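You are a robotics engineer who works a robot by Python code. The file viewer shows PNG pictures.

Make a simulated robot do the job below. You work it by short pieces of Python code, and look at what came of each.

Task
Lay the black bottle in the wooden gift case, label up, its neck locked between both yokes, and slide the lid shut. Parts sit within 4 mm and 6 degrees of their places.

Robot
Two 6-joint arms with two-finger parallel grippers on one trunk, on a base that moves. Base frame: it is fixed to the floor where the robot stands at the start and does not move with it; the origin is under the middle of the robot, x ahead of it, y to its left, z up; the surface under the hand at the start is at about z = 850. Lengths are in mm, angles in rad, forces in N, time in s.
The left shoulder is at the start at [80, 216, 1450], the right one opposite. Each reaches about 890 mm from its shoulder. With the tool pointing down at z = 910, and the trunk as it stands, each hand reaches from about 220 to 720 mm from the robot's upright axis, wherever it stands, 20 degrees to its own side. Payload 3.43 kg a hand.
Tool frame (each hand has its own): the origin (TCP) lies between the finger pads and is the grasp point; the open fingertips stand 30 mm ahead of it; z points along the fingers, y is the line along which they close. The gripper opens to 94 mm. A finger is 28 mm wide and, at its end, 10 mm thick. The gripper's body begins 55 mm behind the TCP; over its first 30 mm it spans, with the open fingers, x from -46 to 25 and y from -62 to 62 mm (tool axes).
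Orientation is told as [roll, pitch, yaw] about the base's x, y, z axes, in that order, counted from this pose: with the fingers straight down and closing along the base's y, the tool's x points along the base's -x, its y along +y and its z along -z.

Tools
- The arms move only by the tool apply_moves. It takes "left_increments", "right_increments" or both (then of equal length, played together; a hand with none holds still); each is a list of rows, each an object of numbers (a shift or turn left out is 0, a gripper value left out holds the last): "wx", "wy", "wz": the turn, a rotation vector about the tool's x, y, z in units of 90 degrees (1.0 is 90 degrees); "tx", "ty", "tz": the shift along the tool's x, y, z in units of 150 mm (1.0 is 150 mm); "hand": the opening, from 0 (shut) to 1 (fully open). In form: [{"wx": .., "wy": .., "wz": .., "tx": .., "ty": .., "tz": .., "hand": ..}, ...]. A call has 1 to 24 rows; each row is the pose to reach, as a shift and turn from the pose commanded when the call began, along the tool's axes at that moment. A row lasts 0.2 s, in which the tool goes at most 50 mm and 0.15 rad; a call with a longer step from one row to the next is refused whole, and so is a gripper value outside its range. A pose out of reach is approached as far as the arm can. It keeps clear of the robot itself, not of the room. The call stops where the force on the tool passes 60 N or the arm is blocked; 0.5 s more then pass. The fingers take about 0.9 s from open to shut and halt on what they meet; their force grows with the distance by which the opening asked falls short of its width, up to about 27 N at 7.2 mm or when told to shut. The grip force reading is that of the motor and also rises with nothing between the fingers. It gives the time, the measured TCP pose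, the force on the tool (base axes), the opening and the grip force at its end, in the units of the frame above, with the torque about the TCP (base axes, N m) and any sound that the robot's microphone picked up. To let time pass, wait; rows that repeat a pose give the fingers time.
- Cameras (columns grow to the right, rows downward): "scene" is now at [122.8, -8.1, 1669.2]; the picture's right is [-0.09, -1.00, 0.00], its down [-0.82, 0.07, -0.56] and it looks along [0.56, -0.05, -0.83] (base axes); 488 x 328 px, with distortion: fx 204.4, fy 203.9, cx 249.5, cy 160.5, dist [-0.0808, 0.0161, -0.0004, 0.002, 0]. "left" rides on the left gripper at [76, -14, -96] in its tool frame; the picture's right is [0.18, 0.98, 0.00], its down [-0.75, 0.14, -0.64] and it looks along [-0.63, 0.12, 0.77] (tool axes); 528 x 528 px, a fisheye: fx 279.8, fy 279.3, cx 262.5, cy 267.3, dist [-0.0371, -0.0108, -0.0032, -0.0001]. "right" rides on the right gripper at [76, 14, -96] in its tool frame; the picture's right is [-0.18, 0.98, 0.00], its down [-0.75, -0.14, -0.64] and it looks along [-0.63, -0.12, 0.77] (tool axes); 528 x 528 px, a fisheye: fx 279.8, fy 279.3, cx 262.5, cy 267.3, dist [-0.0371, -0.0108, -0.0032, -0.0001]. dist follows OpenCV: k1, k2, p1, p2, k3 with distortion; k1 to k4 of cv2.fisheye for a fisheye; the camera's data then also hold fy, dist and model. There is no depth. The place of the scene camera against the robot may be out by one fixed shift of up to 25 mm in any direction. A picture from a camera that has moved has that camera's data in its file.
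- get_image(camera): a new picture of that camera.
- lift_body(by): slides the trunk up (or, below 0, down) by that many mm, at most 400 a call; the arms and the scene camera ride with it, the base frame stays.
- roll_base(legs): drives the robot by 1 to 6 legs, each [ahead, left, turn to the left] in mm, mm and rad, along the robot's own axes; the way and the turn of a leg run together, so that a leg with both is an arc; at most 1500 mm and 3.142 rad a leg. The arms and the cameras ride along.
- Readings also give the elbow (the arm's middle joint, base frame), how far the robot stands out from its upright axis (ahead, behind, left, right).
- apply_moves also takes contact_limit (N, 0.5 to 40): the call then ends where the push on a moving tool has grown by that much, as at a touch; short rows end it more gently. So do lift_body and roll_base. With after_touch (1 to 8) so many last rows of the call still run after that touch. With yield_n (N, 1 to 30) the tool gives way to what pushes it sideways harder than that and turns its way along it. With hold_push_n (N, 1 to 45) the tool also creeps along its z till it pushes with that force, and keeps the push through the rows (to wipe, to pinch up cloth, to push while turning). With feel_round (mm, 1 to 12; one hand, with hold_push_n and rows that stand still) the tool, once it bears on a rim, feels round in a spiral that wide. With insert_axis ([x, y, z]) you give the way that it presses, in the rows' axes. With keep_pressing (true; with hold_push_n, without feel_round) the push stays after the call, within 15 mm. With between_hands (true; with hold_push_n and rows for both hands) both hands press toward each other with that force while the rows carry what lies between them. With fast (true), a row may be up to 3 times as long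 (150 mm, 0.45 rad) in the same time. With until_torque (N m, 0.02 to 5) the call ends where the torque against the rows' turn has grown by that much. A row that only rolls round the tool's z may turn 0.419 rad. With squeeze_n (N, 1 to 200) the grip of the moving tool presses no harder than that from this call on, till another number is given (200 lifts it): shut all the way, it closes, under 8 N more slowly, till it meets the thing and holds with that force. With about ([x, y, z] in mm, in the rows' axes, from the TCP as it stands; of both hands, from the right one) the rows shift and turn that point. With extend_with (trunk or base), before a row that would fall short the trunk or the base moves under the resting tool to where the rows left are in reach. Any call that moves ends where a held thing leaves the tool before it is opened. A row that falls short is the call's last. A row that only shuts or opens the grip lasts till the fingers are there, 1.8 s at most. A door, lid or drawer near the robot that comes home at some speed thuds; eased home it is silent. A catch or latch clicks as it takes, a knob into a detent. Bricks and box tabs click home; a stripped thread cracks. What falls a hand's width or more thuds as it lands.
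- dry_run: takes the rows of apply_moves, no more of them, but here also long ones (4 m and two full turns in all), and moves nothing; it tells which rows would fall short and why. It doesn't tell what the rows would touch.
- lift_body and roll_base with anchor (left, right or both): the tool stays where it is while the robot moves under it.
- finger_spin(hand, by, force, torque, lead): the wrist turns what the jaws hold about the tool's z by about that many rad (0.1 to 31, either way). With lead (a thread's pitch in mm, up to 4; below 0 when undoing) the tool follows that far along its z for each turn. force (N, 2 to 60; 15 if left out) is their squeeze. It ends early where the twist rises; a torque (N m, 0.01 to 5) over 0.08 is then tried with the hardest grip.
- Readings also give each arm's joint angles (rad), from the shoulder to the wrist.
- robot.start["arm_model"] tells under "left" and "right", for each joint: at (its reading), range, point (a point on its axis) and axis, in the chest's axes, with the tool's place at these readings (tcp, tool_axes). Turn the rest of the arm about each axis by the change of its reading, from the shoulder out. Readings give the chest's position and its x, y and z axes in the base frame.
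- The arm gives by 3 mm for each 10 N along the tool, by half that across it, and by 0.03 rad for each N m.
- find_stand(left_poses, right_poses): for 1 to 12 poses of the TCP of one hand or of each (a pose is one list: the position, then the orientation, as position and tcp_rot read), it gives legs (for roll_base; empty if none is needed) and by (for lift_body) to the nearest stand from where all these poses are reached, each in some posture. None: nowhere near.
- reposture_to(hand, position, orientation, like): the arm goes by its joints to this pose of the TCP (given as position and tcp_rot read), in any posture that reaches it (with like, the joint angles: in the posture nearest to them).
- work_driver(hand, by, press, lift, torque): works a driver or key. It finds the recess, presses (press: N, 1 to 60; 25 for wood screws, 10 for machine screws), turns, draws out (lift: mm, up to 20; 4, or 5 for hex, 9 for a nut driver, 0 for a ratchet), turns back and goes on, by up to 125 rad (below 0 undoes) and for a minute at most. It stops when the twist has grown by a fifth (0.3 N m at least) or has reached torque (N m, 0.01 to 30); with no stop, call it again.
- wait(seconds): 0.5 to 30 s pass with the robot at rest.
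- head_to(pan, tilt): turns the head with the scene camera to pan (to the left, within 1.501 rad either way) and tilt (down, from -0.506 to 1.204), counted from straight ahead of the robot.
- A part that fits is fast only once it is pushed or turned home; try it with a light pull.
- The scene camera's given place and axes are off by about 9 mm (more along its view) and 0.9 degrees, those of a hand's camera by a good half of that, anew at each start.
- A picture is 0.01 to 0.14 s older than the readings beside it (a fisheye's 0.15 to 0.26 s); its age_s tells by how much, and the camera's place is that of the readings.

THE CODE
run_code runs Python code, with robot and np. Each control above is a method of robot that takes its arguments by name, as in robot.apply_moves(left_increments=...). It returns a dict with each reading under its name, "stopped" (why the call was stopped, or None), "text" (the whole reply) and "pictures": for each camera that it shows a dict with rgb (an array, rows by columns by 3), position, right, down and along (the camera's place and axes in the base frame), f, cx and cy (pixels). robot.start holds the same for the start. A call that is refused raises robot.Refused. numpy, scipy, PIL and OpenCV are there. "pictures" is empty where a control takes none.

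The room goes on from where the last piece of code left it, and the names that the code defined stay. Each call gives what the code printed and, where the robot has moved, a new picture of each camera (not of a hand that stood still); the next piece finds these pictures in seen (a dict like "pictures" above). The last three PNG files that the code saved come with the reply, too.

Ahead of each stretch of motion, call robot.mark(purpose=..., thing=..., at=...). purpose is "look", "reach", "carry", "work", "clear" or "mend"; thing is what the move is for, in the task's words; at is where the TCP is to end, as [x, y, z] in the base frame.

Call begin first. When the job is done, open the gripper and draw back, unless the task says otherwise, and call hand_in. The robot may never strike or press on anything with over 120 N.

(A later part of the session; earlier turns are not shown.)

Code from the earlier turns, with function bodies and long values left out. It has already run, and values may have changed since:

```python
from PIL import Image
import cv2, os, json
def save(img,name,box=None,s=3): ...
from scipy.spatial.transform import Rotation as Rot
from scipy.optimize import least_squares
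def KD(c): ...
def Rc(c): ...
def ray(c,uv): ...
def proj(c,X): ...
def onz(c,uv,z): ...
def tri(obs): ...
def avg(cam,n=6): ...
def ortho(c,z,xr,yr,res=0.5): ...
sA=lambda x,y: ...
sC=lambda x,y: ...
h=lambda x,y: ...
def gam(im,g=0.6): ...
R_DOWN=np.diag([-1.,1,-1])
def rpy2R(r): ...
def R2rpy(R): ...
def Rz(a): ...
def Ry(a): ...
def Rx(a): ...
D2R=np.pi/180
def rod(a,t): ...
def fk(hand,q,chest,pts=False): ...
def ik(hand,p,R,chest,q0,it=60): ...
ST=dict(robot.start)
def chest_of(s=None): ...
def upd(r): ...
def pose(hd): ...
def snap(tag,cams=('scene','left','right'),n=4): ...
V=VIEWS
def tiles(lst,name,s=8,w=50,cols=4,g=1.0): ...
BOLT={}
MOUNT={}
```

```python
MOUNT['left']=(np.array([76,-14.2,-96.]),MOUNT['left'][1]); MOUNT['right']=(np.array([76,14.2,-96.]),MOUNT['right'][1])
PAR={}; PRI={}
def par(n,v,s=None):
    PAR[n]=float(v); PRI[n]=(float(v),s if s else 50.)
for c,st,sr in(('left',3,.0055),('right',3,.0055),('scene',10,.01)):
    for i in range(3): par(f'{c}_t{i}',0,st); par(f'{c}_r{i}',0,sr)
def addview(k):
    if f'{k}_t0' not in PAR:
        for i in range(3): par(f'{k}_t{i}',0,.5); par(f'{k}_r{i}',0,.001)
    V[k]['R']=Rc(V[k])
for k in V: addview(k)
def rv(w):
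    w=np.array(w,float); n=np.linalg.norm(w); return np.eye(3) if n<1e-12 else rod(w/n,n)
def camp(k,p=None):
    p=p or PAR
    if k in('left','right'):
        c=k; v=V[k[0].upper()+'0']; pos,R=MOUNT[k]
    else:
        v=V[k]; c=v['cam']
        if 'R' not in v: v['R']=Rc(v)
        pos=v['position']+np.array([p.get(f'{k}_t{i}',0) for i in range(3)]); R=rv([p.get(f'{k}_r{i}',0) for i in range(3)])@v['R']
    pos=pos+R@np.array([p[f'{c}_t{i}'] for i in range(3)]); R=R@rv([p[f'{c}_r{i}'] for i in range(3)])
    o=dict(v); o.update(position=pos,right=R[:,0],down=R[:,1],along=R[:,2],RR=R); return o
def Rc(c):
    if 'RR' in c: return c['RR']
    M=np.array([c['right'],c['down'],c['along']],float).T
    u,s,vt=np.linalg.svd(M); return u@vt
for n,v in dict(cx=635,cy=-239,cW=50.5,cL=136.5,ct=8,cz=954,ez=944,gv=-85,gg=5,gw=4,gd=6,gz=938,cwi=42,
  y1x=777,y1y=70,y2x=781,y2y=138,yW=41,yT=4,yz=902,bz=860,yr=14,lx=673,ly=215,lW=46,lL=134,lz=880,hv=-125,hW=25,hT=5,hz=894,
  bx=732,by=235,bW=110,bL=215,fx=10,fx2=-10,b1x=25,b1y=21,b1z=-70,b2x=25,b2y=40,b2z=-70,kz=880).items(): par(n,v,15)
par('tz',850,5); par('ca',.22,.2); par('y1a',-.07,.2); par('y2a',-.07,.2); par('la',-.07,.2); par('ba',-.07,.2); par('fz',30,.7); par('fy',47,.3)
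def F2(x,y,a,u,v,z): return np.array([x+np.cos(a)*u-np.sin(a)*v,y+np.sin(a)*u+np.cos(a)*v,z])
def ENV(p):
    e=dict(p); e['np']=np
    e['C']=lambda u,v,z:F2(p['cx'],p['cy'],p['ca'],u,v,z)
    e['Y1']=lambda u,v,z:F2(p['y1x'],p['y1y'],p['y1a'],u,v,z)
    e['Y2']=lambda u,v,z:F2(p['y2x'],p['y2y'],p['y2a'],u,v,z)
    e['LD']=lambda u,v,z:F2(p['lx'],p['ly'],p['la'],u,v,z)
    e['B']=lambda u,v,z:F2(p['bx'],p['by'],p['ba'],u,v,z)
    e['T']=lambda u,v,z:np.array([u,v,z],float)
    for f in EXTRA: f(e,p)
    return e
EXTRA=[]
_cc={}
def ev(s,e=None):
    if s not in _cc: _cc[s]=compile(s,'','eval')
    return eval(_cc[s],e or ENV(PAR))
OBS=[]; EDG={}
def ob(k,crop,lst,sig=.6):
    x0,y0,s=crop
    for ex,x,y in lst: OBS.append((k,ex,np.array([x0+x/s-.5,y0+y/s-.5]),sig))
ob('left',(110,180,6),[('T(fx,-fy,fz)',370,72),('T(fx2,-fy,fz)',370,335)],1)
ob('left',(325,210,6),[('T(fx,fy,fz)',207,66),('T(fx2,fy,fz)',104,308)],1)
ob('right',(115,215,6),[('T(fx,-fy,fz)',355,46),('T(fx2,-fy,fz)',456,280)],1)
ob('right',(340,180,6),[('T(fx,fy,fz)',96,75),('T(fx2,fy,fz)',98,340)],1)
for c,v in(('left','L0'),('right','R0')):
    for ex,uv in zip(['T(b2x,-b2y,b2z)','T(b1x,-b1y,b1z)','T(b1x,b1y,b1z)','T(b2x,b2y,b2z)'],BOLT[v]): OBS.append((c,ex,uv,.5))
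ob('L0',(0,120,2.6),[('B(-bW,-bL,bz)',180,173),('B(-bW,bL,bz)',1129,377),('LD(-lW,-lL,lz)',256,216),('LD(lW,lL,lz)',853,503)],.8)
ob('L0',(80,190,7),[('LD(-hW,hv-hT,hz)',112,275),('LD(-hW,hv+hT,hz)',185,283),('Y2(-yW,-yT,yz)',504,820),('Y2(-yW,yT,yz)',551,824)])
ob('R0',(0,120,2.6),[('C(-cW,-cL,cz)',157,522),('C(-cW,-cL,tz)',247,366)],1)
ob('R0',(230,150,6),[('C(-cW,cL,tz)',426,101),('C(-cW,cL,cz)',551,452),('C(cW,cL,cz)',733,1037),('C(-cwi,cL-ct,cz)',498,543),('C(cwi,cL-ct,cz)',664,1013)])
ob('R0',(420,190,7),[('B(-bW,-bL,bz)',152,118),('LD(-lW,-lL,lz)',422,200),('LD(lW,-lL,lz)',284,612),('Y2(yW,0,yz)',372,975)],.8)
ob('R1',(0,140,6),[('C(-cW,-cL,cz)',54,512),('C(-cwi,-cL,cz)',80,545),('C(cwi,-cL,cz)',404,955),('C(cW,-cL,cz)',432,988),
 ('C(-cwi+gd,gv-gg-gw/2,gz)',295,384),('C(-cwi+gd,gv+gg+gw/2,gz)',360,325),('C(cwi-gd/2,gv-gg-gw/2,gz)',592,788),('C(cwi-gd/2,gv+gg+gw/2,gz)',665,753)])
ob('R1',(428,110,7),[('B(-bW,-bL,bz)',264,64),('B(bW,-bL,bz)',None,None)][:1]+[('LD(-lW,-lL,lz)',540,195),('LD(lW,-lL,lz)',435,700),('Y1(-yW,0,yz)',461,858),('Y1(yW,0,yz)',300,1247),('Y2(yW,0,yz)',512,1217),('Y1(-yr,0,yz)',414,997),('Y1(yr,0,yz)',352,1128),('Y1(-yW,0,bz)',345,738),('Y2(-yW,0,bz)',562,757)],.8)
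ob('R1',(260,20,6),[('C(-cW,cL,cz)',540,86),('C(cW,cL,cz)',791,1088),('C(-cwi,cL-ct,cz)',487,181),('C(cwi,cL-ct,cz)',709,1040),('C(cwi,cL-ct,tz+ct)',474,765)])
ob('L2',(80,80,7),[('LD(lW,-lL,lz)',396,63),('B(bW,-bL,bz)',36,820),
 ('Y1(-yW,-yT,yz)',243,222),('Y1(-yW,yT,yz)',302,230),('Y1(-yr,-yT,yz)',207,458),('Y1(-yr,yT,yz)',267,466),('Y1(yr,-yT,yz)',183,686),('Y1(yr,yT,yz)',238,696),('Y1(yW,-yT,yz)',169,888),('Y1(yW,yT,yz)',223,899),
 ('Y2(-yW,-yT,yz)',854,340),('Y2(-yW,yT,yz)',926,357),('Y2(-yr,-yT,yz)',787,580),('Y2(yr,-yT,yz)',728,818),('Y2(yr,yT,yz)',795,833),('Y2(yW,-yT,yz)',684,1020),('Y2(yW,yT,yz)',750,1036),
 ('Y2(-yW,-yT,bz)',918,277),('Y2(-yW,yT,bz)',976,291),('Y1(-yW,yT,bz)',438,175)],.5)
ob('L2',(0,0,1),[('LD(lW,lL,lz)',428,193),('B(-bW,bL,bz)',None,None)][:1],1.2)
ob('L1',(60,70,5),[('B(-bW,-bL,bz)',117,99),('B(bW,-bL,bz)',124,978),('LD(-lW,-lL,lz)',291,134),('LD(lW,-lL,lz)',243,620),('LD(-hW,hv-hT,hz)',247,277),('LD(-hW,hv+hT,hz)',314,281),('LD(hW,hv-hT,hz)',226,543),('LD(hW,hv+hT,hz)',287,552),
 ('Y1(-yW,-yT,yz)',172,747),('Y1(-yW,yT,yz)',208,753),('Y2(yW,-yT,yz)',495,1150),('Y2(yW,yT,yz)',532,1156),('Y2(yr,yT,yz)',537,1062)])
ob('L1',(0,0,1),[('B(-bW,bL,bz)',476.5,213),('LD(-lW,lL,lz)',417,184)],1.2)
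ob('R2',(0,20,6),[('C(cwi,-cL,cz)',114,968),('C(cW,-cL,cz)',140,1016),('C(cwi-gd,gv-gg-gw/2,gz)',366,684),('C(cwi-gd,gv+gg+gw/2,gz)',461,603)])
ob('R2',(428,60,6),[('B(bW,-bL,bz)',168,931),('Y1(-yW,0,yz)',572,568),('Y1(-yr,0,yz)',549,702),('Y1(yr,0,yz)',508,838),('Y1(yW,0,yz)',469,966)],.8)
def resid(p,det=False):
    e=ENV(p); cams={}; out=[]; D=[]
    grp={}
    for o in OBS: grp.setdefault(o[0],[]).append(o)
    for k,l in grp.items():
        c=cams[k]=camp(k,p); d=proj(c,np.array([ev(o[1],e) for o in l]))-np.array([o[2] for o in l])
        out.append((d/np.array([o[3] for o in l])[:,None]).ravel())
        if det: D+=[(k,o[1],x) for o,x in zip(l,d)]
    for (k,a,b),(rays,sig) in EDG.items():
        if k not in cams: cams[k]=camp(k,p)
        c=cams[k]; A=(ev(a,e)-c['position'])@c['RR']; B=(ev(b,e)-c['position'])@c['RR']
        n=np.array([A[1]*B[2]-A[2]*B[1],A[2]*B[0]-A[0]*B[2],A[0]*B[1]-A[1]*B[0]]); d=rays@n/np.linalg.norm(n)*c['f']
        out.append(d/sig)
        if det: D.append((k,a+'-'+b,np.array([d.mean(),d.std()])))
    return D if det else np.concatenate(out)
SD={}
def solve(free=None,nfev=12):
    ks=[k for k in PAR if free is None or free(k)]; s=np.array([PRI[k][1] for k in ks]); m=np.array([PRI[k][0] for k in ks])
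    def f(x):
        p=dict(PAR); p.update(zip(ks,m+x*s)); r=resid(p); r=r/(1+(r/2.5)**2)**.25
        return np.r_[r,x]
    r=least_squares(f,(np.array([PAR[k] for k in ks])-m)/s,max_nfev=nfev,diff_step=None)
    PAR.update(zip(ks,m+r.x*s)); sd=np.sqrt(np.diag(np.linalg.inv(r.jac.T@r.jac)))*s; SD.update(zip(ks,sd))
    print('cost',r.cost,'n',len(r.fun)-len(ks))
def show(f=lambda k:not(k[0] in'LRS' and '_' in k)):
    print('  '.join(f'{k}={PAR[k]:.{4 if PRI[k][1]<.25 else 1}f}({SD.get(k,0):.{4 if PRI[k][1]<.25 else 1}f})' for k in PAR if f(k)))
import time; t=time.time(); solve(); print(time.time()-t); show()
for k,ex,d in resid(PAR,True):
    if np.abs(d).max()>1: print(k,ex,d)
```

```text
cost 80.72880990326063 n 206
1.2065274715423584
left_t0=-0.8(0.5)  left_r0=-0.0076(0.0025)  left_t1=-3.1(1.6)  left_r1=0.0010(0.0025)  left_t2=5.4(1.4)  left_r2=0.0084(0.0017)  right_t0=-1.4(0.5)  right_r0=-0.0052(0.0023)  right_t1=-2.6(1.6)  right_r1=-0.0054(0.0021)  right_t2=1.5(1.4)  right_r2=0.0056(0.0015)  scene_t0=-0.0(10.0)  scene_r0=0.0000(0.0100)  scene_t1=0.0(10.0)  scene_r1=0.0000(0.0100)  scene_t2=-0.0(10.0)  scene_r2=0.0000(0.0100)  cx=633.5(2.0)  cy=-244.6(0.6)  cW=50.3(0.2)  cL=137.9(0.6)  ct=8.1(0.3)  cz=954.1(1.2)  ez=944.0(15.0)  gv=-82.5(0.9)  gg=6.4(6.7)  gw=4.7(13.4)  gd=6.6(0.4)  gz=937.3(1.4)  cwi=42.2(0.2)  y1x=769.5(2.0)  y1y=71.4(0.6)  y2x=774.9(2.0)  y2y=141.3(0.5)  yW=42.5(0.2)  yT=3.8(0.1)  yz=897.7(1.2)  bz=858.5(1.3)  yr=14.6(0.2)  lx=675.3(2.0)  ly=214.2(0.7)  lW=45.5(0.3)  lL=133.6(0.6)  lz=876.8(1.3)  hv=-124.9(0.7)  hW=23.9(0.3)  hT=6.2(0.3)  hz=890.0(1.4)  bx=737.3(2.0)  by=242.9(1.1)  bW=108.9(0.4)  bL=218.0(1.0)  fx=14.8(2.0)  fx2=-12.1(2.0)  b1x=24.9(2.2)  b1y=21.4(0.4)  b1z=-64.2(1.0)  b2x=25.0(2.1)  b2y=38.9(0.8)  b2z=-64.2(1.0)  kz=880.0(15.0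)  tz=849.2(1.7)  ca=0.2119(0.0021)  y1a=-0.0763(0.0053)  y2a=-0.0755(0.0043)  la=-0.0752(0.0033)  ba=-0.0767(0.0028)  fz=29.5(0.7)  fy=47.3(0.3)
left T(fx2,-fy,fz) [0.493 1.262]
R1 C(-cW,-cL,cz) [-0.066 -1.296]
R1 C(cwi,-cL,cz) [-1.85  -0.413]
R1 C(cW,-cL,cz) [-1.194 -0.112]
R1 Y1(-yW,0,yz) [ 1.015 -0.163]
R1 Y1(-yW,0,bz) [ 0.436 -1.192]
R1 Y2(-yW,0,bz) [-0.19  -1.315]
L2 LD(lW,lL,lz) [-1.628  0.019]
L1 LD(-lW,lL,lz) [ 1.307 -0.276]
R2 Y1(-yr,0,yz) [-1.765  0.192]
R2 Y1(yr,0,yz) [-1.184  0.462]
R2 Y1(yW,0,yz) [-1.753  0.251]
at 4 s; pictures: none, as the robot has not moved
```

```python
from scipy.ndimage import map_coordinates, gaussian_filter1d
from PIL import ImageDraw
def edge(k,a,b,t0=.05,t1=.95,w=2.0,sig=.35,verbose=False):
    c=camp(k); A,B=ev(a),ev(b); L=np.linalg.norm(proj(c,A+(B-A)*t0)-proj(c,A+(B-A)*t1)); n=int(np.clip(L,5,80))
    ts=np.linspace(t0,t1,n); uv=proj(c,A+np.outer(ts,B-A)); tg=proj(c,A+np.outer(ts+1e-3,B-A))-uv; tg/=np.linalg.norm(tg,axis=1)[:,None]; nr=np.c_[-tg[:,1],tg[:,0]]
    ss=np.arange(-w-1.5,w+1.51,.1)
    if 'spl' not in V[k]:
        from scipy.ndimage import spline_filter
        V[k]['spl']=[spline_filter(V[k]['rgb'][:,:,i].astype(float)) for i in range(3)]
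    pr=0
    for o in(-1,0,1):
        Q=uv[:,None,:]+o*tg[:,None,:]+ss[None,:,None]*nr[:,None,:]
        pr=pr+np.stack([map_coordinates(V[k]['spl'][i],[Q[...,1],Q[...,0]],order=3,prefilter=False) for i in range(3)],-1)/3
    g=np.linalg.norm(gaussian_filter1d(pr,4,axis=1,order=1),axis=2)*10; g[:,np.abs(ss)>w]=0
    j=g.argmax(1); d=ss[j]; ok=(np.abs(d)<w-.15)&(g.max(1)>4)
    if ok.sum()<4: print('no edge',k,a,b); EDG.pop((k,a,b),None); return
    for it in range(2):
        co=np.polyfit(ts[ok],d[ok],1); r=d-np.polyval(co,ts); ok&=np.abs(r)<max(.35,2.5*np.median(np.abs(r[ok])))
    pts=(uv+d[:,None]*nr)[ok]; EDG[(k,a,b)]=(ray(c,pts)@c['RR'],sig*np.sqrt(len(pts)/3))
    if verbose: print(k,a,b,len(pts),'/',n,round(d[ok].mean(),2),round(d[ok].std(),2))
def overlay(k,segs,name,box=None,s=3,g=.7,pts=()):
    c=camp(k); im=Image.fromarray(gam(V[k]['rgb'],g).astype(np.uint8)); box=box or (0,0,im.width,im.height)
    im=im.crop(box); im=im.resize((int(im.width*s),int(im.height*s)),Image.BICUBIC); dr=ImageDraw.Draw(im)
    for sg in segs:
        A,B=[ev(x) if isinstance(x,str) else np.array(x,float) for x in sg[:2]]
        uv=(proj(c,A+np.outer(np.linspace(0,1,20),B-A))+.5-np.array(box[:2]))*s
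        dr.line([tuple(x) for x in uv],fill=sg[2] if len(sg)>2 else (0,255,0),width=1)
    for X in pts:
        u=(proj(c,ev(X) if isinstance(X,str) else X)+.5-np.array(box[:2]))*s; dr.ellipse([u[0]-2,u[1]-2,u[0]+2,u[1]+2],fill=(255,0,0))
    im.save(name)
CE=dict(no=('C(-cW,-cL,cz)','C(-cW,cL,cz)'),ni=('C(-cwi,-cL,cz)','C(-cwi,cL,cz)'),fo=('C(cW,-cL,cz)','C(cW,cL,cz)'),fi=('C(cwi,-cL,cz)','C(cwi,cL,cz)'),
 lo=('C(-cW,cL,cz)','C(cW,cL,cz)'),li=('C(-cwi,cL-ct,cz)','C(cwi,cL-ct,cz)'),ro=('C(-cwi,-cL,ez)','C(cwi,-cL,ez)'),ri=('C(-cwi,-cL+ct,ez)','C(cwi,-cL+ct,ez)'),nb=('C(-cW,-cL,tz)','C(-cW,cL,tz)'))
for k,e,a,b in[('R0','no',.66,.97),('R0','ni',.66,.95),('R0','no',.03,.3),('R0','li',.08,.92),('R0','lo',.08,.7),('R0','nb',.5,.97),('R0','fi',.8,.94),
 ('R1','no',.03,.97),('R1','ni',.35,.95),('R1','fi',.02,.22),('R1','fo',.5,.92),('R1','lo',.05,.95),('R1','li',.08,.92),('R1','ro',.08,.92),('R1','ri',.08,.92),
 ('R2','fi',.08,.9),('R2','ro',.35,.9),('R2','ri',.35,.9)]: edge(k,*CE[e],a,b,verbose=True)
for Y in('Y1','Y2'):
    for s in'-+':
        for a,b in(('-yW','-yr'),('yr','yW')): edge('L2',f'{Y}({a},{s}yT,yz)',f'{Y}({b},{s}yT,yz)',.1,.9,w=1.5)
        edge('L2',f'{Y}({s}yW,-yT,yz)',f'{Y}({s}yW,yT,yz)',.25,.75,w=1.5)
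PRI['fx']=(13.5,1); PRI['fx2']=(-13.5,1); PRI['gw']=(4,.5)
solve(); show()
def guides(): 
    o=[]
    for su in'-+':
        for sv in'-+':
            P_=[f'C({su}cwi,gv{sv}gg,gz)',f'C({su}(cwi-gd),gv{sv}gg,gz)',f'C({su}(cwi-gd),gv{sv}(gg+gw),gz)',f'C({su}cwi,gv{sv}(gg+gw),gz)']
            o+=[(P_[i],P_[(i+1)%4]) for i in range(4)]
    return o
overlay('R1',list(CE.values())+guides(),'a.png',(0,160,160,320),7)
```

```text
R0 C(-cW,-cL,cz) C(-cW,cL,cz) 80 / 80 -0.76 0.07
R0 C(-cwi,-cL,cz) C(-cwi,cL,cz) 80 / 80 -0.5 0.07
R0 C(-cW,-cL,cz) C(-cW,cL,cz) 40 / 40 -0.47 0.07
R0 C(-cwi,cL-ct,cz) C(cwi,cL-ct,cz) 70 / 70 -0.46 0.11
R0 C(-cW,cL,cz) C(cW,cL,cz) 55 / 67 0.38 0.28
R0 C(-cW,-cL,tz) C(-cW,cL,tz) 80 / 80 -0.06 0.08
R0 C(cwi,-cL,cz) C(cwi,cL,cz) 42 / 45 -0.02 0.1
R1 C(-cW,-cL,cz) C(-cW,cL,cz) 53 / 80 -0.2 0.35
R1 C(-cwi,-cL,cz) C(-cwi,cL,cz) 72 / 80 -0.65 0.23
R1 C(cwi,-cL,cz) C(cwi,cL,cz) 37 / 37 0.28 0.08
R1 C(cW,-cL,cz) C(cW,cL,cz) 72 / 80 0.15 0.1
R1 C(-cW,cL,cz) C(cW,cL,cz) 71 / 80 0.43 0.2
R1 C(-cwi,cL-ct,cz) C(cwi,cL-ct,cz) 80 / 80 -0.09 0.08
R1 C(-cwi,-cL,ez) C(cwi,-cL,ez) 51 / 70 -1.73 0.07
R1 C(-cwi,-cL+ct,ez) C(cwi,-cL+ct,ez) 36 / 72 -1.7 0.07
R2 C(cwi,-cL,cz) C(cwi,cL,cz) 78 / 80 -0.87 0.22
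R2 C(-cwi,-cL,ez) C(cwi,-cL,ez) 37 / 46 -1.34 0.05
R2 C(-cwi,-cL+ct,ez) C(cwi,-cL+ct,ez) 42 / 47 -1.22 0.1
cost 97.0451744030664 n 1423
left_t0=-1.2(0.4)  left_r0=-0.0083(0.0023)  left_t1=-2.3(0.7)  left_r1=0.0021(0.0025)  left_t2=6.0(1.0)  left_r2=0.0079(0.0017)  right_t0=-1.0(0.3)  right_r0=-0.0067(0.0020)  right_t1=-1.8(0.7)  right_r1=-0.0067(0.0018)  right_t2=2.1(1.1)  right_r2=0.0057(0.0014)  scene_t0=-0.0(10.0)  scene_r0=0.0000(0.0100)  scene_t1=-0.0(10.0)  scene_r1=0.0000(0.0100)  scene_t2=-0.0(10.0)  scene_r2=-0.0000(0.0100)  cx=634.3(0.9)  cy=-244.5(0.6)  cW=50.2(0.2)  cL=137.5(0.5)  ct=7.7(0.1)  cz=954.7(1.1)  ez=942.6(1.1)  gv=-82.5(0.8)  gg=6.8(0.4)  gw=4.0(0.5)  gd=6.5(0.3)  gz=937.4(1.3)  cwi=42.3(0.1)  y1x=771.0(1.0)  y1y=71.3(0.5)  y2x=776.3(1.0)  y2y=141.5(0.5)  yW=42.6(0.2)  yT=4.0(0.1)  yz=897.7(1.2)  bz=858.5(1.3)  yr=14.6(0.2)  lx=676.6(1.0)  ly=214.3(0.7)  lW=45.5(0.3)  lL=133.7(0.6)  lz=876.7(1.2)  hv=-125.0(0.7)  hW=23.9(0.3)  hT=6.2(0.3)  hz=889.9(1.3)  bx=738.6(1.1)  by=243.1(1.1)  bW=108.9(0.4)  bL=218.2(0.9)  fx=13.6(0.7)  fx2=-13.3(0.7)  b1x=23.3(1.2)  b1y=21.6(0.4)  b1z=-64.0(1.0)  b2x=23.5(1.2)  b2y=39.3(0.7)  b2z=-64.1(1.0)  kz=880.0(15.0)  tz=850.7(1.4)  ca=0.2119(0.0019)  y1a=-0.0766(0.0038)  y2a=-0.0770(0.0032)  la=-0.0744(0.0033)  ba=-0.0759(0.0028)  fz=29.5(0.7)  fy=47.3(0.3)
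at 4 s; pictures: a.png
```

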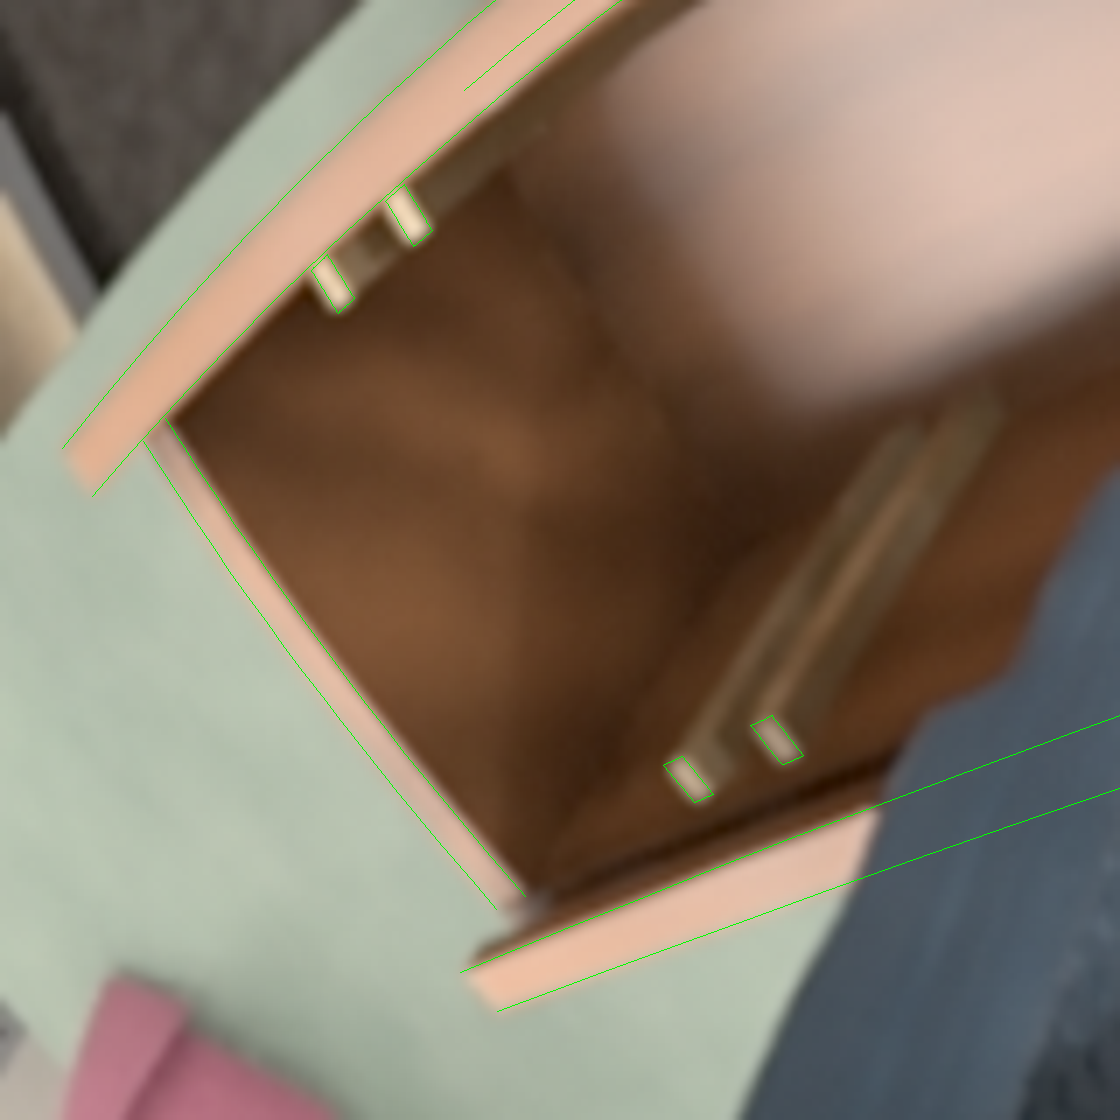

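```python
c=camp('L2'); q=lambda x,y:np.array([380+x/5-.5,200+y/5-.5])
az=lambda uv:(lambda d:np.arctan2(d[1],d[0]))(ray(c,uv))
a1=[az(q(*p)) for p in[(330,135),(418,238),(550,428),(640,590),(733,793)]]; a2=[az(q(*p)) for p in[(80,280),(378,1046)]]
print(np.degrees(a1),np.degrees(a2))
n1=[az(q(*p)) for p in[(652,950),(672,1060)]]; n2=[az(q(*p)) for p in[(522,1035),(553,1150)]]; k2=[az(q(*p)) for p in[(543,1170),(556,1235)]]
print(np.degrees(n1),np.degrees(n2),np.degrees(k2))
ft=[onz(c,q(*p),PAR['bz']) for p in[(80,275),(95,232),(130,182),(180,140),(230,119),(275,113),(310,122)]]
c0=camp('L0'); ft+=[onz(c0,h(*p),PAR['bz']) for p in[(828,572),(845,547),(875,530),(915,522)]]
ft=np.array(ft); print(ft)
r=least_squares(lambda x:np.hypot(ft[:,0]-x[0],ft[:,1]-x[1])-x[2],[790,400,37]); print(r.x,r.fun)
bx_,by_,br_=r.x
def zat(uv,rad=0):
    d=ray(c,uv); p=c['position']; s=np.dot(np.array([bx_,by_])-p[:2],d[:2])/np.dot(d[:2],d[:2]); X=p+s*d; return X,np.hypot(X[0]-bx_,X[1]-by_)
for n,p in dict(sh=(733,796),sh2=(378,1046),nk=(652,942),nk2=(520,1033),cap=(543,1167)).items(): print(n,zat(q(*p)))
ob('S2',(100,125,9),[('B(-bW,-bL,bz)',1080,801),('B(bW,-bL,bz)',1141,397),('B(-bW,bL,bz)',170,728),('LD(lW,-lL,lz)',997,590),('Y1(yW,0,yz)',1024,381),('Y2(yW,0,yz)',887,372)],.5)
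save(gam(V['S2']['rgb'],.8),'a.png',(230,150,350,240),9)
save(gam(V['S1']['rgb'],.8),'b.png',(110,110,340,210),6)
```

```text
[72.631 72.843 72.749 72.533 72.481] [55.878 54.853]
[66.916 66.492] [60.671 60.772] [60.2   60.251]
[[818.388 366.341 858.465]
 [806.479 363.195 858.465]
 [791.715 364.302 858.465]
 [777.775 370.675 858.465]
 [768.442 380.564 858.465]
 [762.66  391.914 858.465]
 [761.035 403.485 858.465]
 [812.625 362.42  858.465]
 [788.423 363.947 858.465]
 [771.993 375.351 858.465]
 [762.968 395.55  858.465]]
[802.195 403.066  40.739] [-0.603 -0.638 -0.584 -0.174 -0.173  0.339  0.423  1.224  0.733  0.252 -0.798]
sh (array([ 763.838,  415.209, 1043.087]), np.float64(40.232463980402756))
sh2 (array([ 834.244,  380.502, 1043.7  ]), np.float64(39.195760359083444))
nk (array([ 787.626,  409.244, 1055.732]), np.float64(15.824302757688608))
nk2 (array([ 813.703,  396.585, 1055.675]), np.float64(13.208043774332314))
cap (array([ 815.191,  395.63 , 1083.077]), np.float64(14.973674426992046))
at 4 s; pictures: a.png, b.png
```

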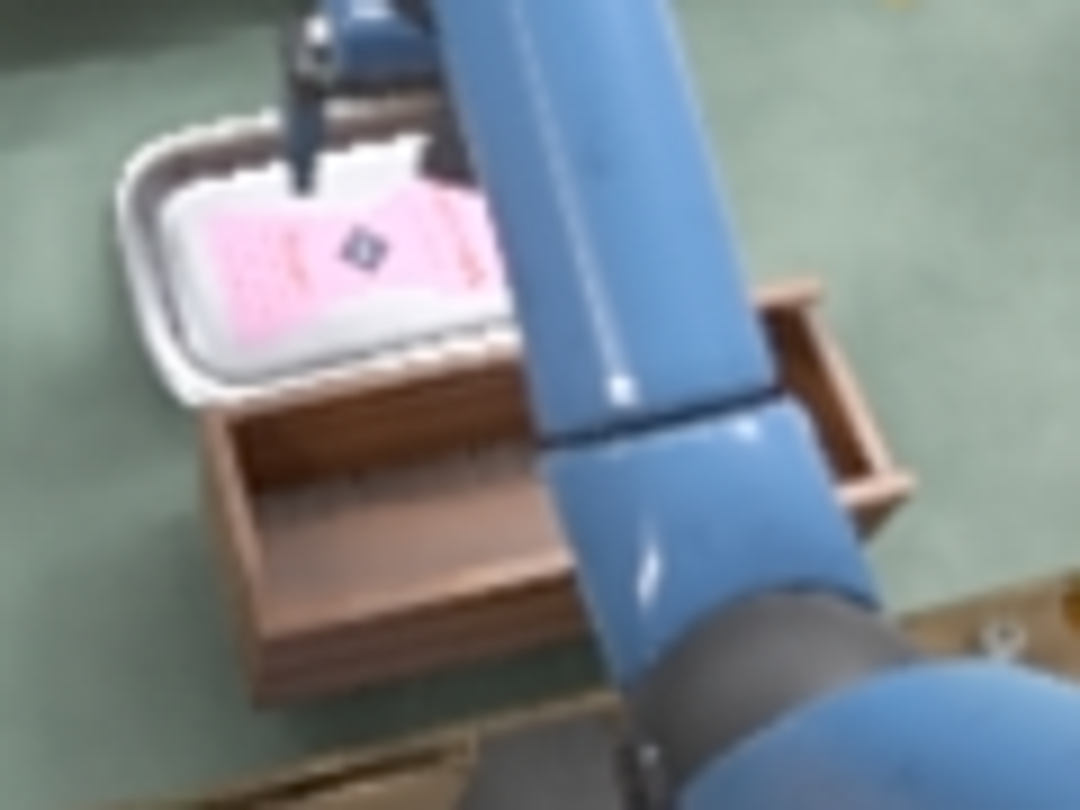

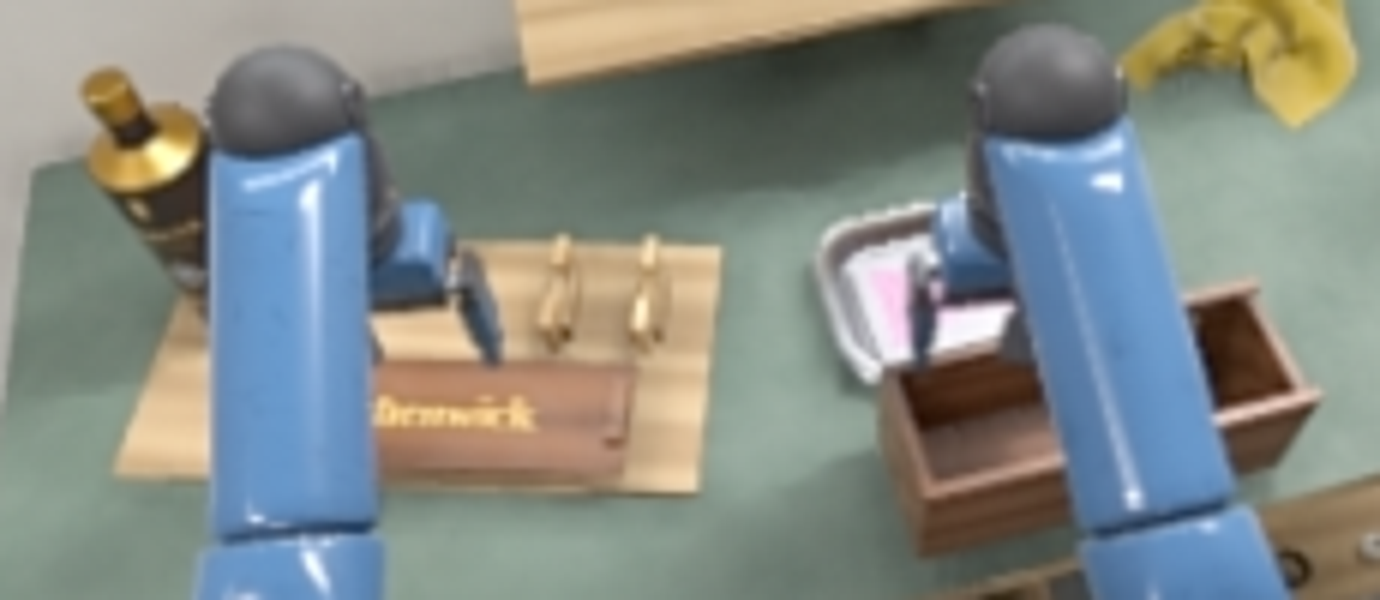

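```python
ob('S2',(230,150,9),[('C(-cW,cL,cz)',252,640),('C(cW,cL,cz)',203,412),('C(-cW,-cL,cz)',918,492),('C(cW,-cL,cz)',815,275),('C(-cW,cL,tz)',252,708)],.5)
ob('S1',(110,110,6),[('B(-bW,-bL,bz)',699,491),('B(bW,-bL,bz)',722,247),('B(-bW,bL,bz)',113,472),('LD(lW,-lL,lz)',635,362),('Y1(yW,0,yz)',652,237),('Y2(yW,0,yz)',563,234),('C(-cW,cL,cz)',923,499),('C(cW,cL,cz)',880,369),('C(-cW,-cL,cz)',1323,398),('C(cW,-cL,cz)',1254,281),('C(-cW,cL,tz)',917,556)],.5)
ob('S0',(120,90,9),[('B(-bW,-bL,bz)',1003,727),('B(bW,-bL,bz)',1016,402),('B(-bW,bL,bz)',163,739),('LD(lW,-lL,lz)',907,560)],.5)
solve(); show(lambda k:k.startswith('scene'))
print('cap top',tri([(camp('S0'),sC(157,163)),(camp('S1'),(110+103/6-.5,110+84/6-.5)),(camp('S2'),(100+152/9-.5,125+146/9-.5))]))
BOT=dict(x=800.,y=403.,r=39.,hb=185.,hs=197.,hn=224.5,ht=250.,rn=14.,rc=16.)
def bottle_segs(o,R,B=BOT):
    S=[]
    for hh,r in[(0,B['r']),(B['hb'],B['r']),(B['hs'],B['rn']),(B['hn'],B['rc']),(B['ht'],B['rc'])]:
        a=np.linspace(0,2*np.pi,25); Pp=o+np.c_[r*np.cos(a),r*np.sin(a),np.full(25,hh)]@R.T; S+=[(Pp[i],Pp[i+1]) for i in range(24)]
    S.append((o+R@[B['r'],0,0],o+R@[B['r'],0,B['hb']],(255,0,0)))
    return S
sg=bottle_segs(np.array([800,403,PAR['bz']]),Rz(np.radians(180)))
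overlay('S2',sg,'a.png',(100,125,170,195),13)
overlay('L2',sg,'b.png',(380,200,528,460),4)
def unwrap(k,o,R,r,a0=-90,a1=90,h0=0,h1=190,res=.25):
    c=camp(k); a=np.radians(np.arange(a0,a1,res*180/np.pi/r)); hh=np.arange(h1,h0,-res); A,H=np.meshgrid(a,hh)
    N=np.c_[np.cos(A).ravel(),np.sin(A).ravel(),0*H.ravel()]@R.T; X=o+r*N+np.outer(H.ravel(),R[:,2]); uv=proj(c,X).astype(np.float32)
    im=cv2.remap(V[k]['rgb'].astype(np.float32),uv[:,0].reshape(A.shape),uv[:,1].reshape(A.shape),cv2.INTER_CUBIC).clip(0,255)
    im[(np.sum(N*(c['position']-X),1)<0).reshape(A.shape)]=0
    j=int(round(np.interp(0,a,np.arange(len(a))))); im[::4,j]=(255,0,0); return im
save(gam(np.hstack([unwrap(k,np.array([800,403,PAR['bz']]),Rz(np.pi),39) for k in('S2','L2','L0')])),'c.png',None,1)
```

```text
cost 108.36257662016413 n 1475
scene_t0=0.7(4.1)  scene_r0=-0.0090(0.0052)  scene_t1=3.7(4.6)  scene_r1=0.0008(0.0045)  scene_t2=8.0(2.5)  scene_r2=0.0051(0.0024)
cap top (array([ 796.204,  394.026, 1107.86 ]), [array([-0., -0.]), array([0.1, 0.1]), array([-0.1, -0.1])])
at 4 s; pictures: a.png, b.png, c.png
```

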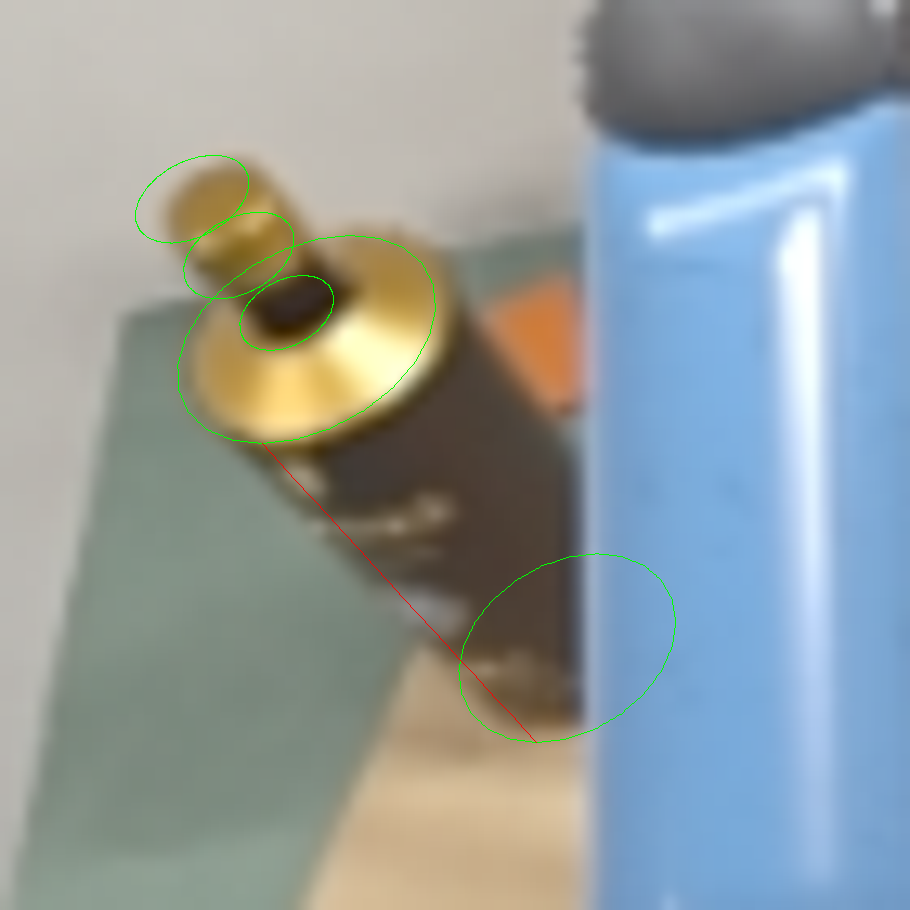

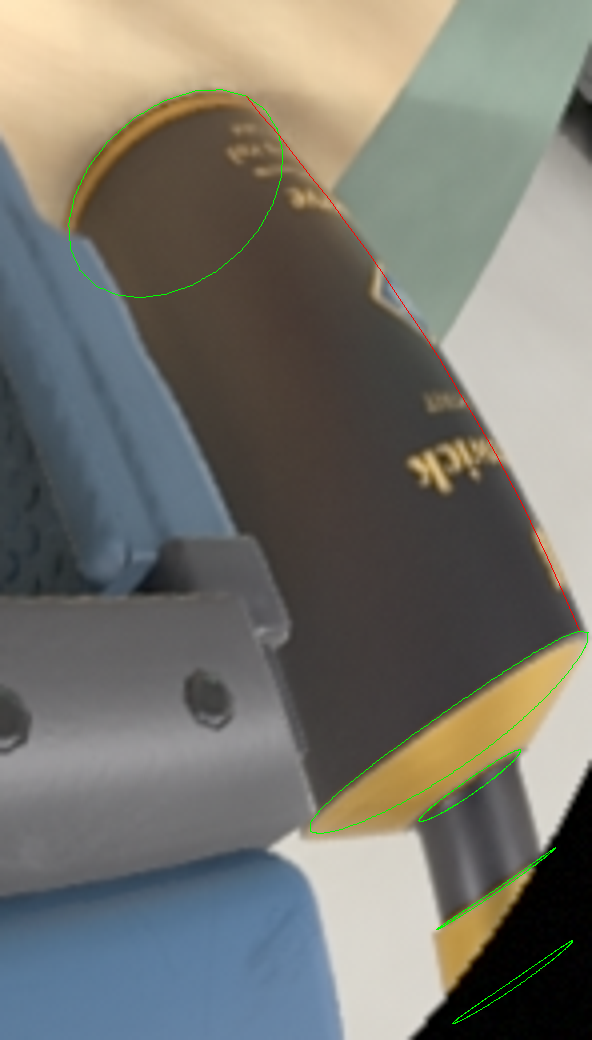

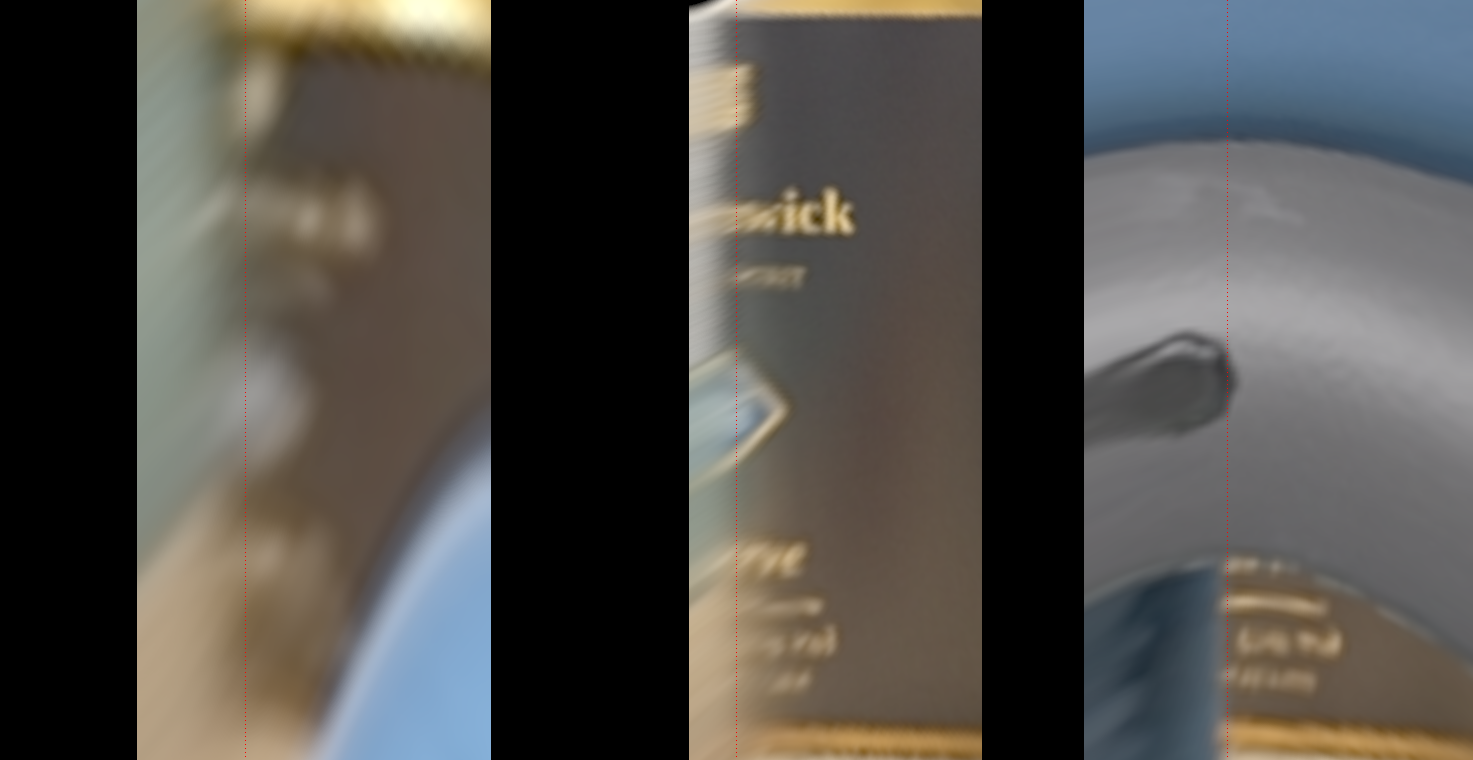

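```python
cl,cr=camp('left'),camp('right')
for n,a,b in[('step',(110+76/6,180+242/6),(115+110/6,215+282/6)),('step in',(110+155/6,180+234/6),(115+172/6,215+252/6)),('bump',(110+305/6,180+495/6),(115+400/6,215+437/6)),('car out',h(187,457),h(247,560)),('car in',h(262,478),h(305,562)),('car out+',h(1155,560),h(1180,445)),('body',h(232,514),h(262,592))]:
    print(n,tri([(cl,np.array(a)),(cr,np.array(b))]))
w=lambda x0,y0,s:(lambda x,y:np.array([x0+x/s-.5,y0+y/s-.5]))
print('cheek',tri([(camp('L2'),w(80,80,7)(866,885)),(camp('L1'),w(60,70,5)(590,1060))]),tri([(camp('L2'),w(80,80,7)(995,445)),(camp('L1'),w(60,70,5)(620,838)),(camp('L0'),w(80,190,7)(622,800))]))
print('shelf',tri([(camp('S0'),sC(745,163)),(camp('S1'),w(110,110,6)(530,83)),(camp('S2'),w(100,125,9)(835,138))]))
def C(u,v,z): return F2(PAR['cx'],PAR['cy'],PAR['ca'],u,v,z)
ca=PAR['ca']
def test(hd,p,R,q0=None,dzs=(59,0,-40,-80)):
    out=[]
    for dz in dzs:
        cp,cR=chest_of(); cp=np.array([cp[0],cp[1],1450+dz]); q,ep,er=ik(hd,np.array(p,float),R,(cp,cR),q0 if q0 is not None else ST[hd+'_joint angles'],100)
        out.append(f'{dz}:{ep:.0f}/{er:.2f}')
        if dz==0: qq=q
    print(hd,np.round(p),out,np.round(qq,2)); return qq
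RY=Rz(PAR['y1a'])@R_DOWN; RC=Rz(ca)@R_DOWN
for z in(911,960,1020): test('right',[754,72,z],RY)
for z in(911,980,1020): test('right',C(-17,-82.5,z),RC); test('right',C(17,-82.5,z),RC)
RB=Rz(-.07)@Ry(-np.pi/2)@R_DOWN
q=test('left',[680,405,1095],RB); q=test('left',[784,398,1095],RB,q); q=test('left',[784,398,1210],RB,q)
q=test('left',C(0,101,1210),Rz(ca-np.pi/2)@Ry(-np.pi/2)@R_DOWN,[0,0,0,2,1,-1,0])
q=test('left',C(0,101,1095),Rz(ca-np.pi/2)@Ry(-np.pi/2)@R_DOWN,q)
q=test('left',C(0,-135,1005),Rz(ca-np.pi/2)@Ry(-25*D2R)@R_DOWN,q,(59,0,-40,-80,-120))
q=test('left',C(0,-110,910),Rz(ca-np.pi/2)@R_DOWN,q)
test('right',ev('LD(0,hv,lz+32)'),RY); test('right',C(0,-402,980),RC); test('right',C(0,-129,980),RC)
```

```text
step (array([ 13.426, -60.946,  -0.128]), [array([-0. ,  0.1]), array([-0. , -0.1])])
step in (array([ 13.487, -55.645,   1.994]), [array([ 0. , -0.2]), array([0. , 0.2])])
bump (array([-12.141, -46.881,   6.193]), [array([-0. ,  0.3]), array([-0. , -0.3])])
car out (array([ 16.495, -59.879, -45.338]), [array([-0. ,  0.2]), array([-0. , -0.2])])
car in (array([ 14.417, -50.457, -44.329]), [array([-0. ,  0.1]), array([-0. , -0.1])])
car out+ (array([ 17.376,  59.411, -46.13 ]), [array([-0. ,  0.4]), array([-0.1, -0.5])])
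body (array([ 23.181, -46.634, -55.723]), [array([ 0.1, -0.3]), array([0. , 0.3])])
cheek (array([806.043, 151.3  , 879.343]), [array([-0.4, -0.2]), array([0.4, 0.2])]) (array([747.543, 155.285, 878.502]), [array([-0.8, -0.2]), array([ 0.4, -0.1]), array([0.2, 0.2])])
shelf (array([ 875.449,  145.39 , 1010.997]), [array([-0.,  0.]), array([-0.1, -0.2]), array([0.2, 0.2])])
right [754  72 911] ['59:15/0.01', '0:0/0.00', '-40:0/0.00', '-80:0/0.00'] [-0.61  0.75  0.    0.64  0.   -1.39  0.77]
right [754  72 960] ['59:0/0.00', '0:0/0.00', '-40:0/0.00', '-80:0/0.00'] [-0.61  0.7   0.    0.89  0.   -1.59  0.77]
right [ 754   72 1020] ['59:0/0.00', '0:0/0.00', '-40:0/0.00', '-80:0/0.00'] [-0.61  0.7   0.    1.08  0.   -1.78  0.77]
right [ 635. -329.  911.] ['59:0/0.00', '0:0/0.00', '-40:0/0.00', '-80:6/0.03'] [ 0.18 -0.08  0.    1.86  0.   -1.78 -0.3 ]
right [ 668. -322.  911.] ['59:0/0.00', '0:0/0.00', '-40:0/0.00', '-80:3/0.02'] [ 0.15  0.01  0.    1.76  0.   -1.77 -0.27]
right [ 635. -329.  980.] ['59:0/0.00', '0:0/0.00', '-40:26/0.13', '-80:58/0.28'] [ 0.18 -0.04  0.    2.04  0.   -2.   -0.3 ]
right [ 668. -322.  980.] ['59:0/0.00', '0:0/0.00', '-40:23/0.11', '-80:52/0.26'] [ 0.15  0.04  0.    1.94  0.   -1.99 -0.27]
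right [ 635. -329. 1020.] ['59:0/0.00', '0:26/0.13', '-40:58/0.28', '-80:97/0.47'] [ 0.18  0.    0.    2.13  0.   -2.01 -0.3 ]
right [ 668. -322. 1020.] ['59:0/0.00', '0:23/0.11', '-40:52/0.26', '-80:87/0.42'] [ 0.15  0.09  0.    2.03  0.   -2.01 -0.27]
left [ 680  405 1095] ['59:0/0.00', '0:0/0.00', '-40:0/0.00', '-80:0/0.00'] [ 0.87 -0.01  0.    1.72  1.49 -1.04 -1.41]
left [ 784  398 1095] ['59:0/0.00', '0:0/0.00', '-40:0/0.00', '-80:0/0.00'] [ 0.66  0.17  0.    1.5   1.47 -0.82 -1.43]
left [ 784  398 1210] ['59:0/0.00', '0:0/0.00', '-40:0/0.00', '-80:0/0.00'] [ 0.66  0.22  0.    1.8   1.18 -0.91 -0.98]
left [ 613. -146. 1210.] ['59:0/0.00', '0:0/0.00', '-40:0/0.00', '-80:0/0.00'] [-0.33 -0.07  0.    2.15  1.33 -1.18 -1.01]
left [ 613. -146. 1095.] ['59:0/0.00', '0:0/0.00', '-40:0/0.00', '-80:0/0.00'] [-0.33 -0.14  0.    1.85  1.5  -1.12 -1.41]
left [ 663. -377. 1005.] ['59:0/0.00', '0:0/0.00', '-40:0/0.00', '-80:0/0.00', '-120:0/0.00'] [-0.94  0.63  0.    1.1   0.21 -1.34 -0.52]
left [ 657. -352.  910.] ['59:42/0.03', '0:16/0.01', '-40:0/0.00', '-80:0/0.00'] [-0.98  0.84  0.    0.5   0.   -1.31 -0.46]
right [667.  90. 909.] ['59:0/0.00', '0:0/0.00', '-40:0/0.00', '-80:0/0.00'] [-0.74  0.52  0.    1.04  0.   -1.56  0.91]
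right [ 719. -638.  980.] ['59:0/0.00', '0:0/0.00', '-40:0/0.00', '-80:0/0.00'] [ 0.78  0.52  0.    1.26 -0.   -1.78 -0.9 ]
right [ 661. -371.  980.] ['59:0/0.00', '0:0/0.00', '-40:23/0.11', '-80:52/0.26'] [ 0.29  0.04  0.    1.94  0.   -1.99 -0.41]
at 4 s; pictures: none, as the robot has not moved
```

```python
from scipy.spatial.transform import Slerp
def dense(hd,wps,smooth=.12):
    p0,R0=pose(hd); g0=GRIP[hd]
    Ps=[p0];Rs=[R0];Gs=[g0]
    for w_ in wps:
        Ps.append(np.array(w_[0],float)); Rs.append(w_[1] if w_[1] is not None else Rs[-1]); Gs.append(w_[2] if len(w_)>2 and w_[2] is not None else Gs[-1])
    Ps=np.array(Ps); d=[max(np.linalg.norm(Ps[i+1]-Ps[i])/48,Rot.from_matrix(Rs[i].T@Rs[i+1]).magnitude()/.144,1e-3) for i in range(len(wps))]
    s=np.r_[0,np.cumsum(d)]; t=np.linspace(0,s[-1],400)
    Pd=np.stack([np.interp(t,s,Ps[:,i]) for i in range(3)],1); Q=Slerp(s,Rot.from_matrix(Rs))(t).as_quat(); G=np.interp(t,s,Gs)
    for i in range(1,400):
        if Q[i]@Q[i-1]<0: Q[i]*=-1
    if smooth and len(wps)>1:
        sg=min(smooth*5/s[-1]*400,40); n=int(4*sg)+1
        f=lambda A:gaussian_filter1d(np.pad(A,((n,n),(0,0)),mode='reflect',reflect_type='odd'),sg,axis=0)[n:-n]
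        Pd,Q=f(Pd),f(Q)
    return Pd,Rot.from_quat(Q),G,s[-1]
GRIP={'left':1.,'right':1.}
def row(p0,R0,p,R,g=None):
    t=R0.T@(p-p0)/150; w_=Rot.from_matrix(R0.T@R).as_rotvec()/(np.pi/2)
    o=dict(tx=t[0],ty=t[1],tz=t[2],wx=w_[0],wy=w_[1],wz=w_[2]); o={k:float(v) for k,v in o.items()}
    if g is not None: o['hand']=float(np.clip(g,0,1))
    return o
def plan(speed=.8,smooth=.12,n=None,**H):
    Dn={hd:dense(hd,w_,smooth) for hd,w_ in H.items()}; L=max(d[3] for d in Dn.values())
    if n is None: n=max(2,int(np.ceil(L/speed+1.6)))
    v=np.array([min(1,(i+1)/2.5,(n-i)/2.5) for i in range(n)]); u=np.cumsum(v)/v.sum(); tt=np.linspace(0,1,400); u=np.clip(u,0,1)
    return {hd:[(np.array([np.interp(x,tt,d[0][:,i]) for i in range(3)]),Slerp(tt,d[1])(x).as_matrix(),np.interp(x,tt,d[2])) for x in u] for hd,d in Dn.items()}
def rep(r,hands=('left','right')):
    print('t',r.get('t'),'stopped:',r.get('stopped'),'| chest z',ST['chest position'][2])
    for hd in hands: print(' ',hd,ST[hd+'_position'],ST[hd+'_tcp_rot'],'F',ST[hd+'_force'],'T',ST[hd+'_torque'],'gap',ST[hd+'_finger_gap'],'gf',ST[hd+'_grip_force'])
    for l in r['text'].split('\n'):
        k=l.split(':')[0]
        if k not in robot.start and l.strip(): print('  >>',l)
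def play(T,dry=False,**kw):
    n=len(next(iter(T.values()))); nc=-(-n//24); ch=np.array_split(np.arange(n),nc); ref={hd:pose(hd) for hd in T}
    for c_ in ch:
        a={hd+'_increments':[row(*ref[hd],T[hd][i][0],T[hd][i][1],T[hd][i][2] if abs(T[hd][-1][2]-GRIP[hd])>1e-6 or abs(T[hd][i][2]-GRIP[hd])>1e-6 else None) for i in c_] for hd in T}
        if dry: print(robot.dry_run(**a)['text']); continue
        r=upd(robot.apply_moves(**a,**kw))
        if r['stopped']: break
        ref={hd:T[hd][c_[-1]][:2] for hd in T}
    if dry: return
    for hd in T: GRIP[hd]=T[hd][-1][2]
    rep(r,list(T))
    for hd in T:
        p,R=pose(hd); print('  err',hd,p-T[hd][-1][0],Rot.from_matrix(R@T[hd][-1][1].T).as_rotvec())
    return r
def go(speed=.8,smooth=.12,n=None,dry=False,kw={},**H): return play(plan(speed,smooth,n,**H),dry,**kw)
TILT=8*D2R
RYt=Rz(PAR['y1a'])@Ry(-TILT)@R_DOWN; RCt=Rz(ca)@Ry(-TILT)@R_DOWN
tipR=ev('Y1(17,0,883.)'); gR=tipR-30*RYt[:,2]
T=plan(left=[([675,265,1050],Rz(0)@Ry(-.7)@R_DOWN,.9),([665,406,1095],RB,.75)],right=[([775,-90,1000],Rz(.02)@Ry(-TILT/2)@R_DOWN,.7),(gR+[0,0,55],RYt,.45)])
print(len(T['left'])); play(T,dry=True)
for a,b in zip(T['left'],T['right']): print(a[0],b[0])
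go(right=[(C(13,-82.5,1018),RCt)],dry=True)
go(right=[(C(17,-82.5,1018),RC)],dry=True)
```

```text
16
every row is in reach
[ 753.116  196.168 1002.83 ] [ 765.522 -187.849 1001.301]
[ 742.747  205.304 1009.091] [ 766.965 -172.946 1001.102]
[ 729.786  216.725 1016.918] [ 768.767 -154.319 1000.842]
[ 716.826  228.145 1024.744] [ 770.554 -135.697 1000.517]
[ 703.871  239.569 1032.569] [ 772.287 -117.097  999.951]
[ 691.144  251.114 1040.352] [773.891 -98.548 998.812]
[ 680.458  263.751 1047.754] [775.299 -80.078 996.798]
[ 674.835  279.099 1054.212] [776.515 -61.683 993.927]
[ 672.816  296.374 1059.999] [777.609 -43.337 990.519]
[ 671.522  314.038 1065.65 ] [778.655 -25.011 986.893]
[ 670.268  331.723 1071.295] [779.689  -6.689 983.212]
[ 669.014  349.408 1076.939] [780.72   11.631 979.521]
[ 667.759  367.093 1082.583] [781.751  29.952 975.83 ]
[ 666.505  384.778 1088.227] [782.782  48.273 972.138]
[ 665.502  398.926 1092.742] [783.607  62.929 969.185]
[ 665.  406. 1095.] [784.019  70.257 967.708]
every row is in reach
right hand would fall short: row 3, 4, 5, 6 (row 3: joint 5 at its end (1 is at the shoulder); short by 25.0 mm and 0.017 rad; the last pose is in reach with the trunk moved by 50.0 mm; with extend_with the robot looks for a place from which the rows are in reach)
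at 4 s; pictures: scene
```

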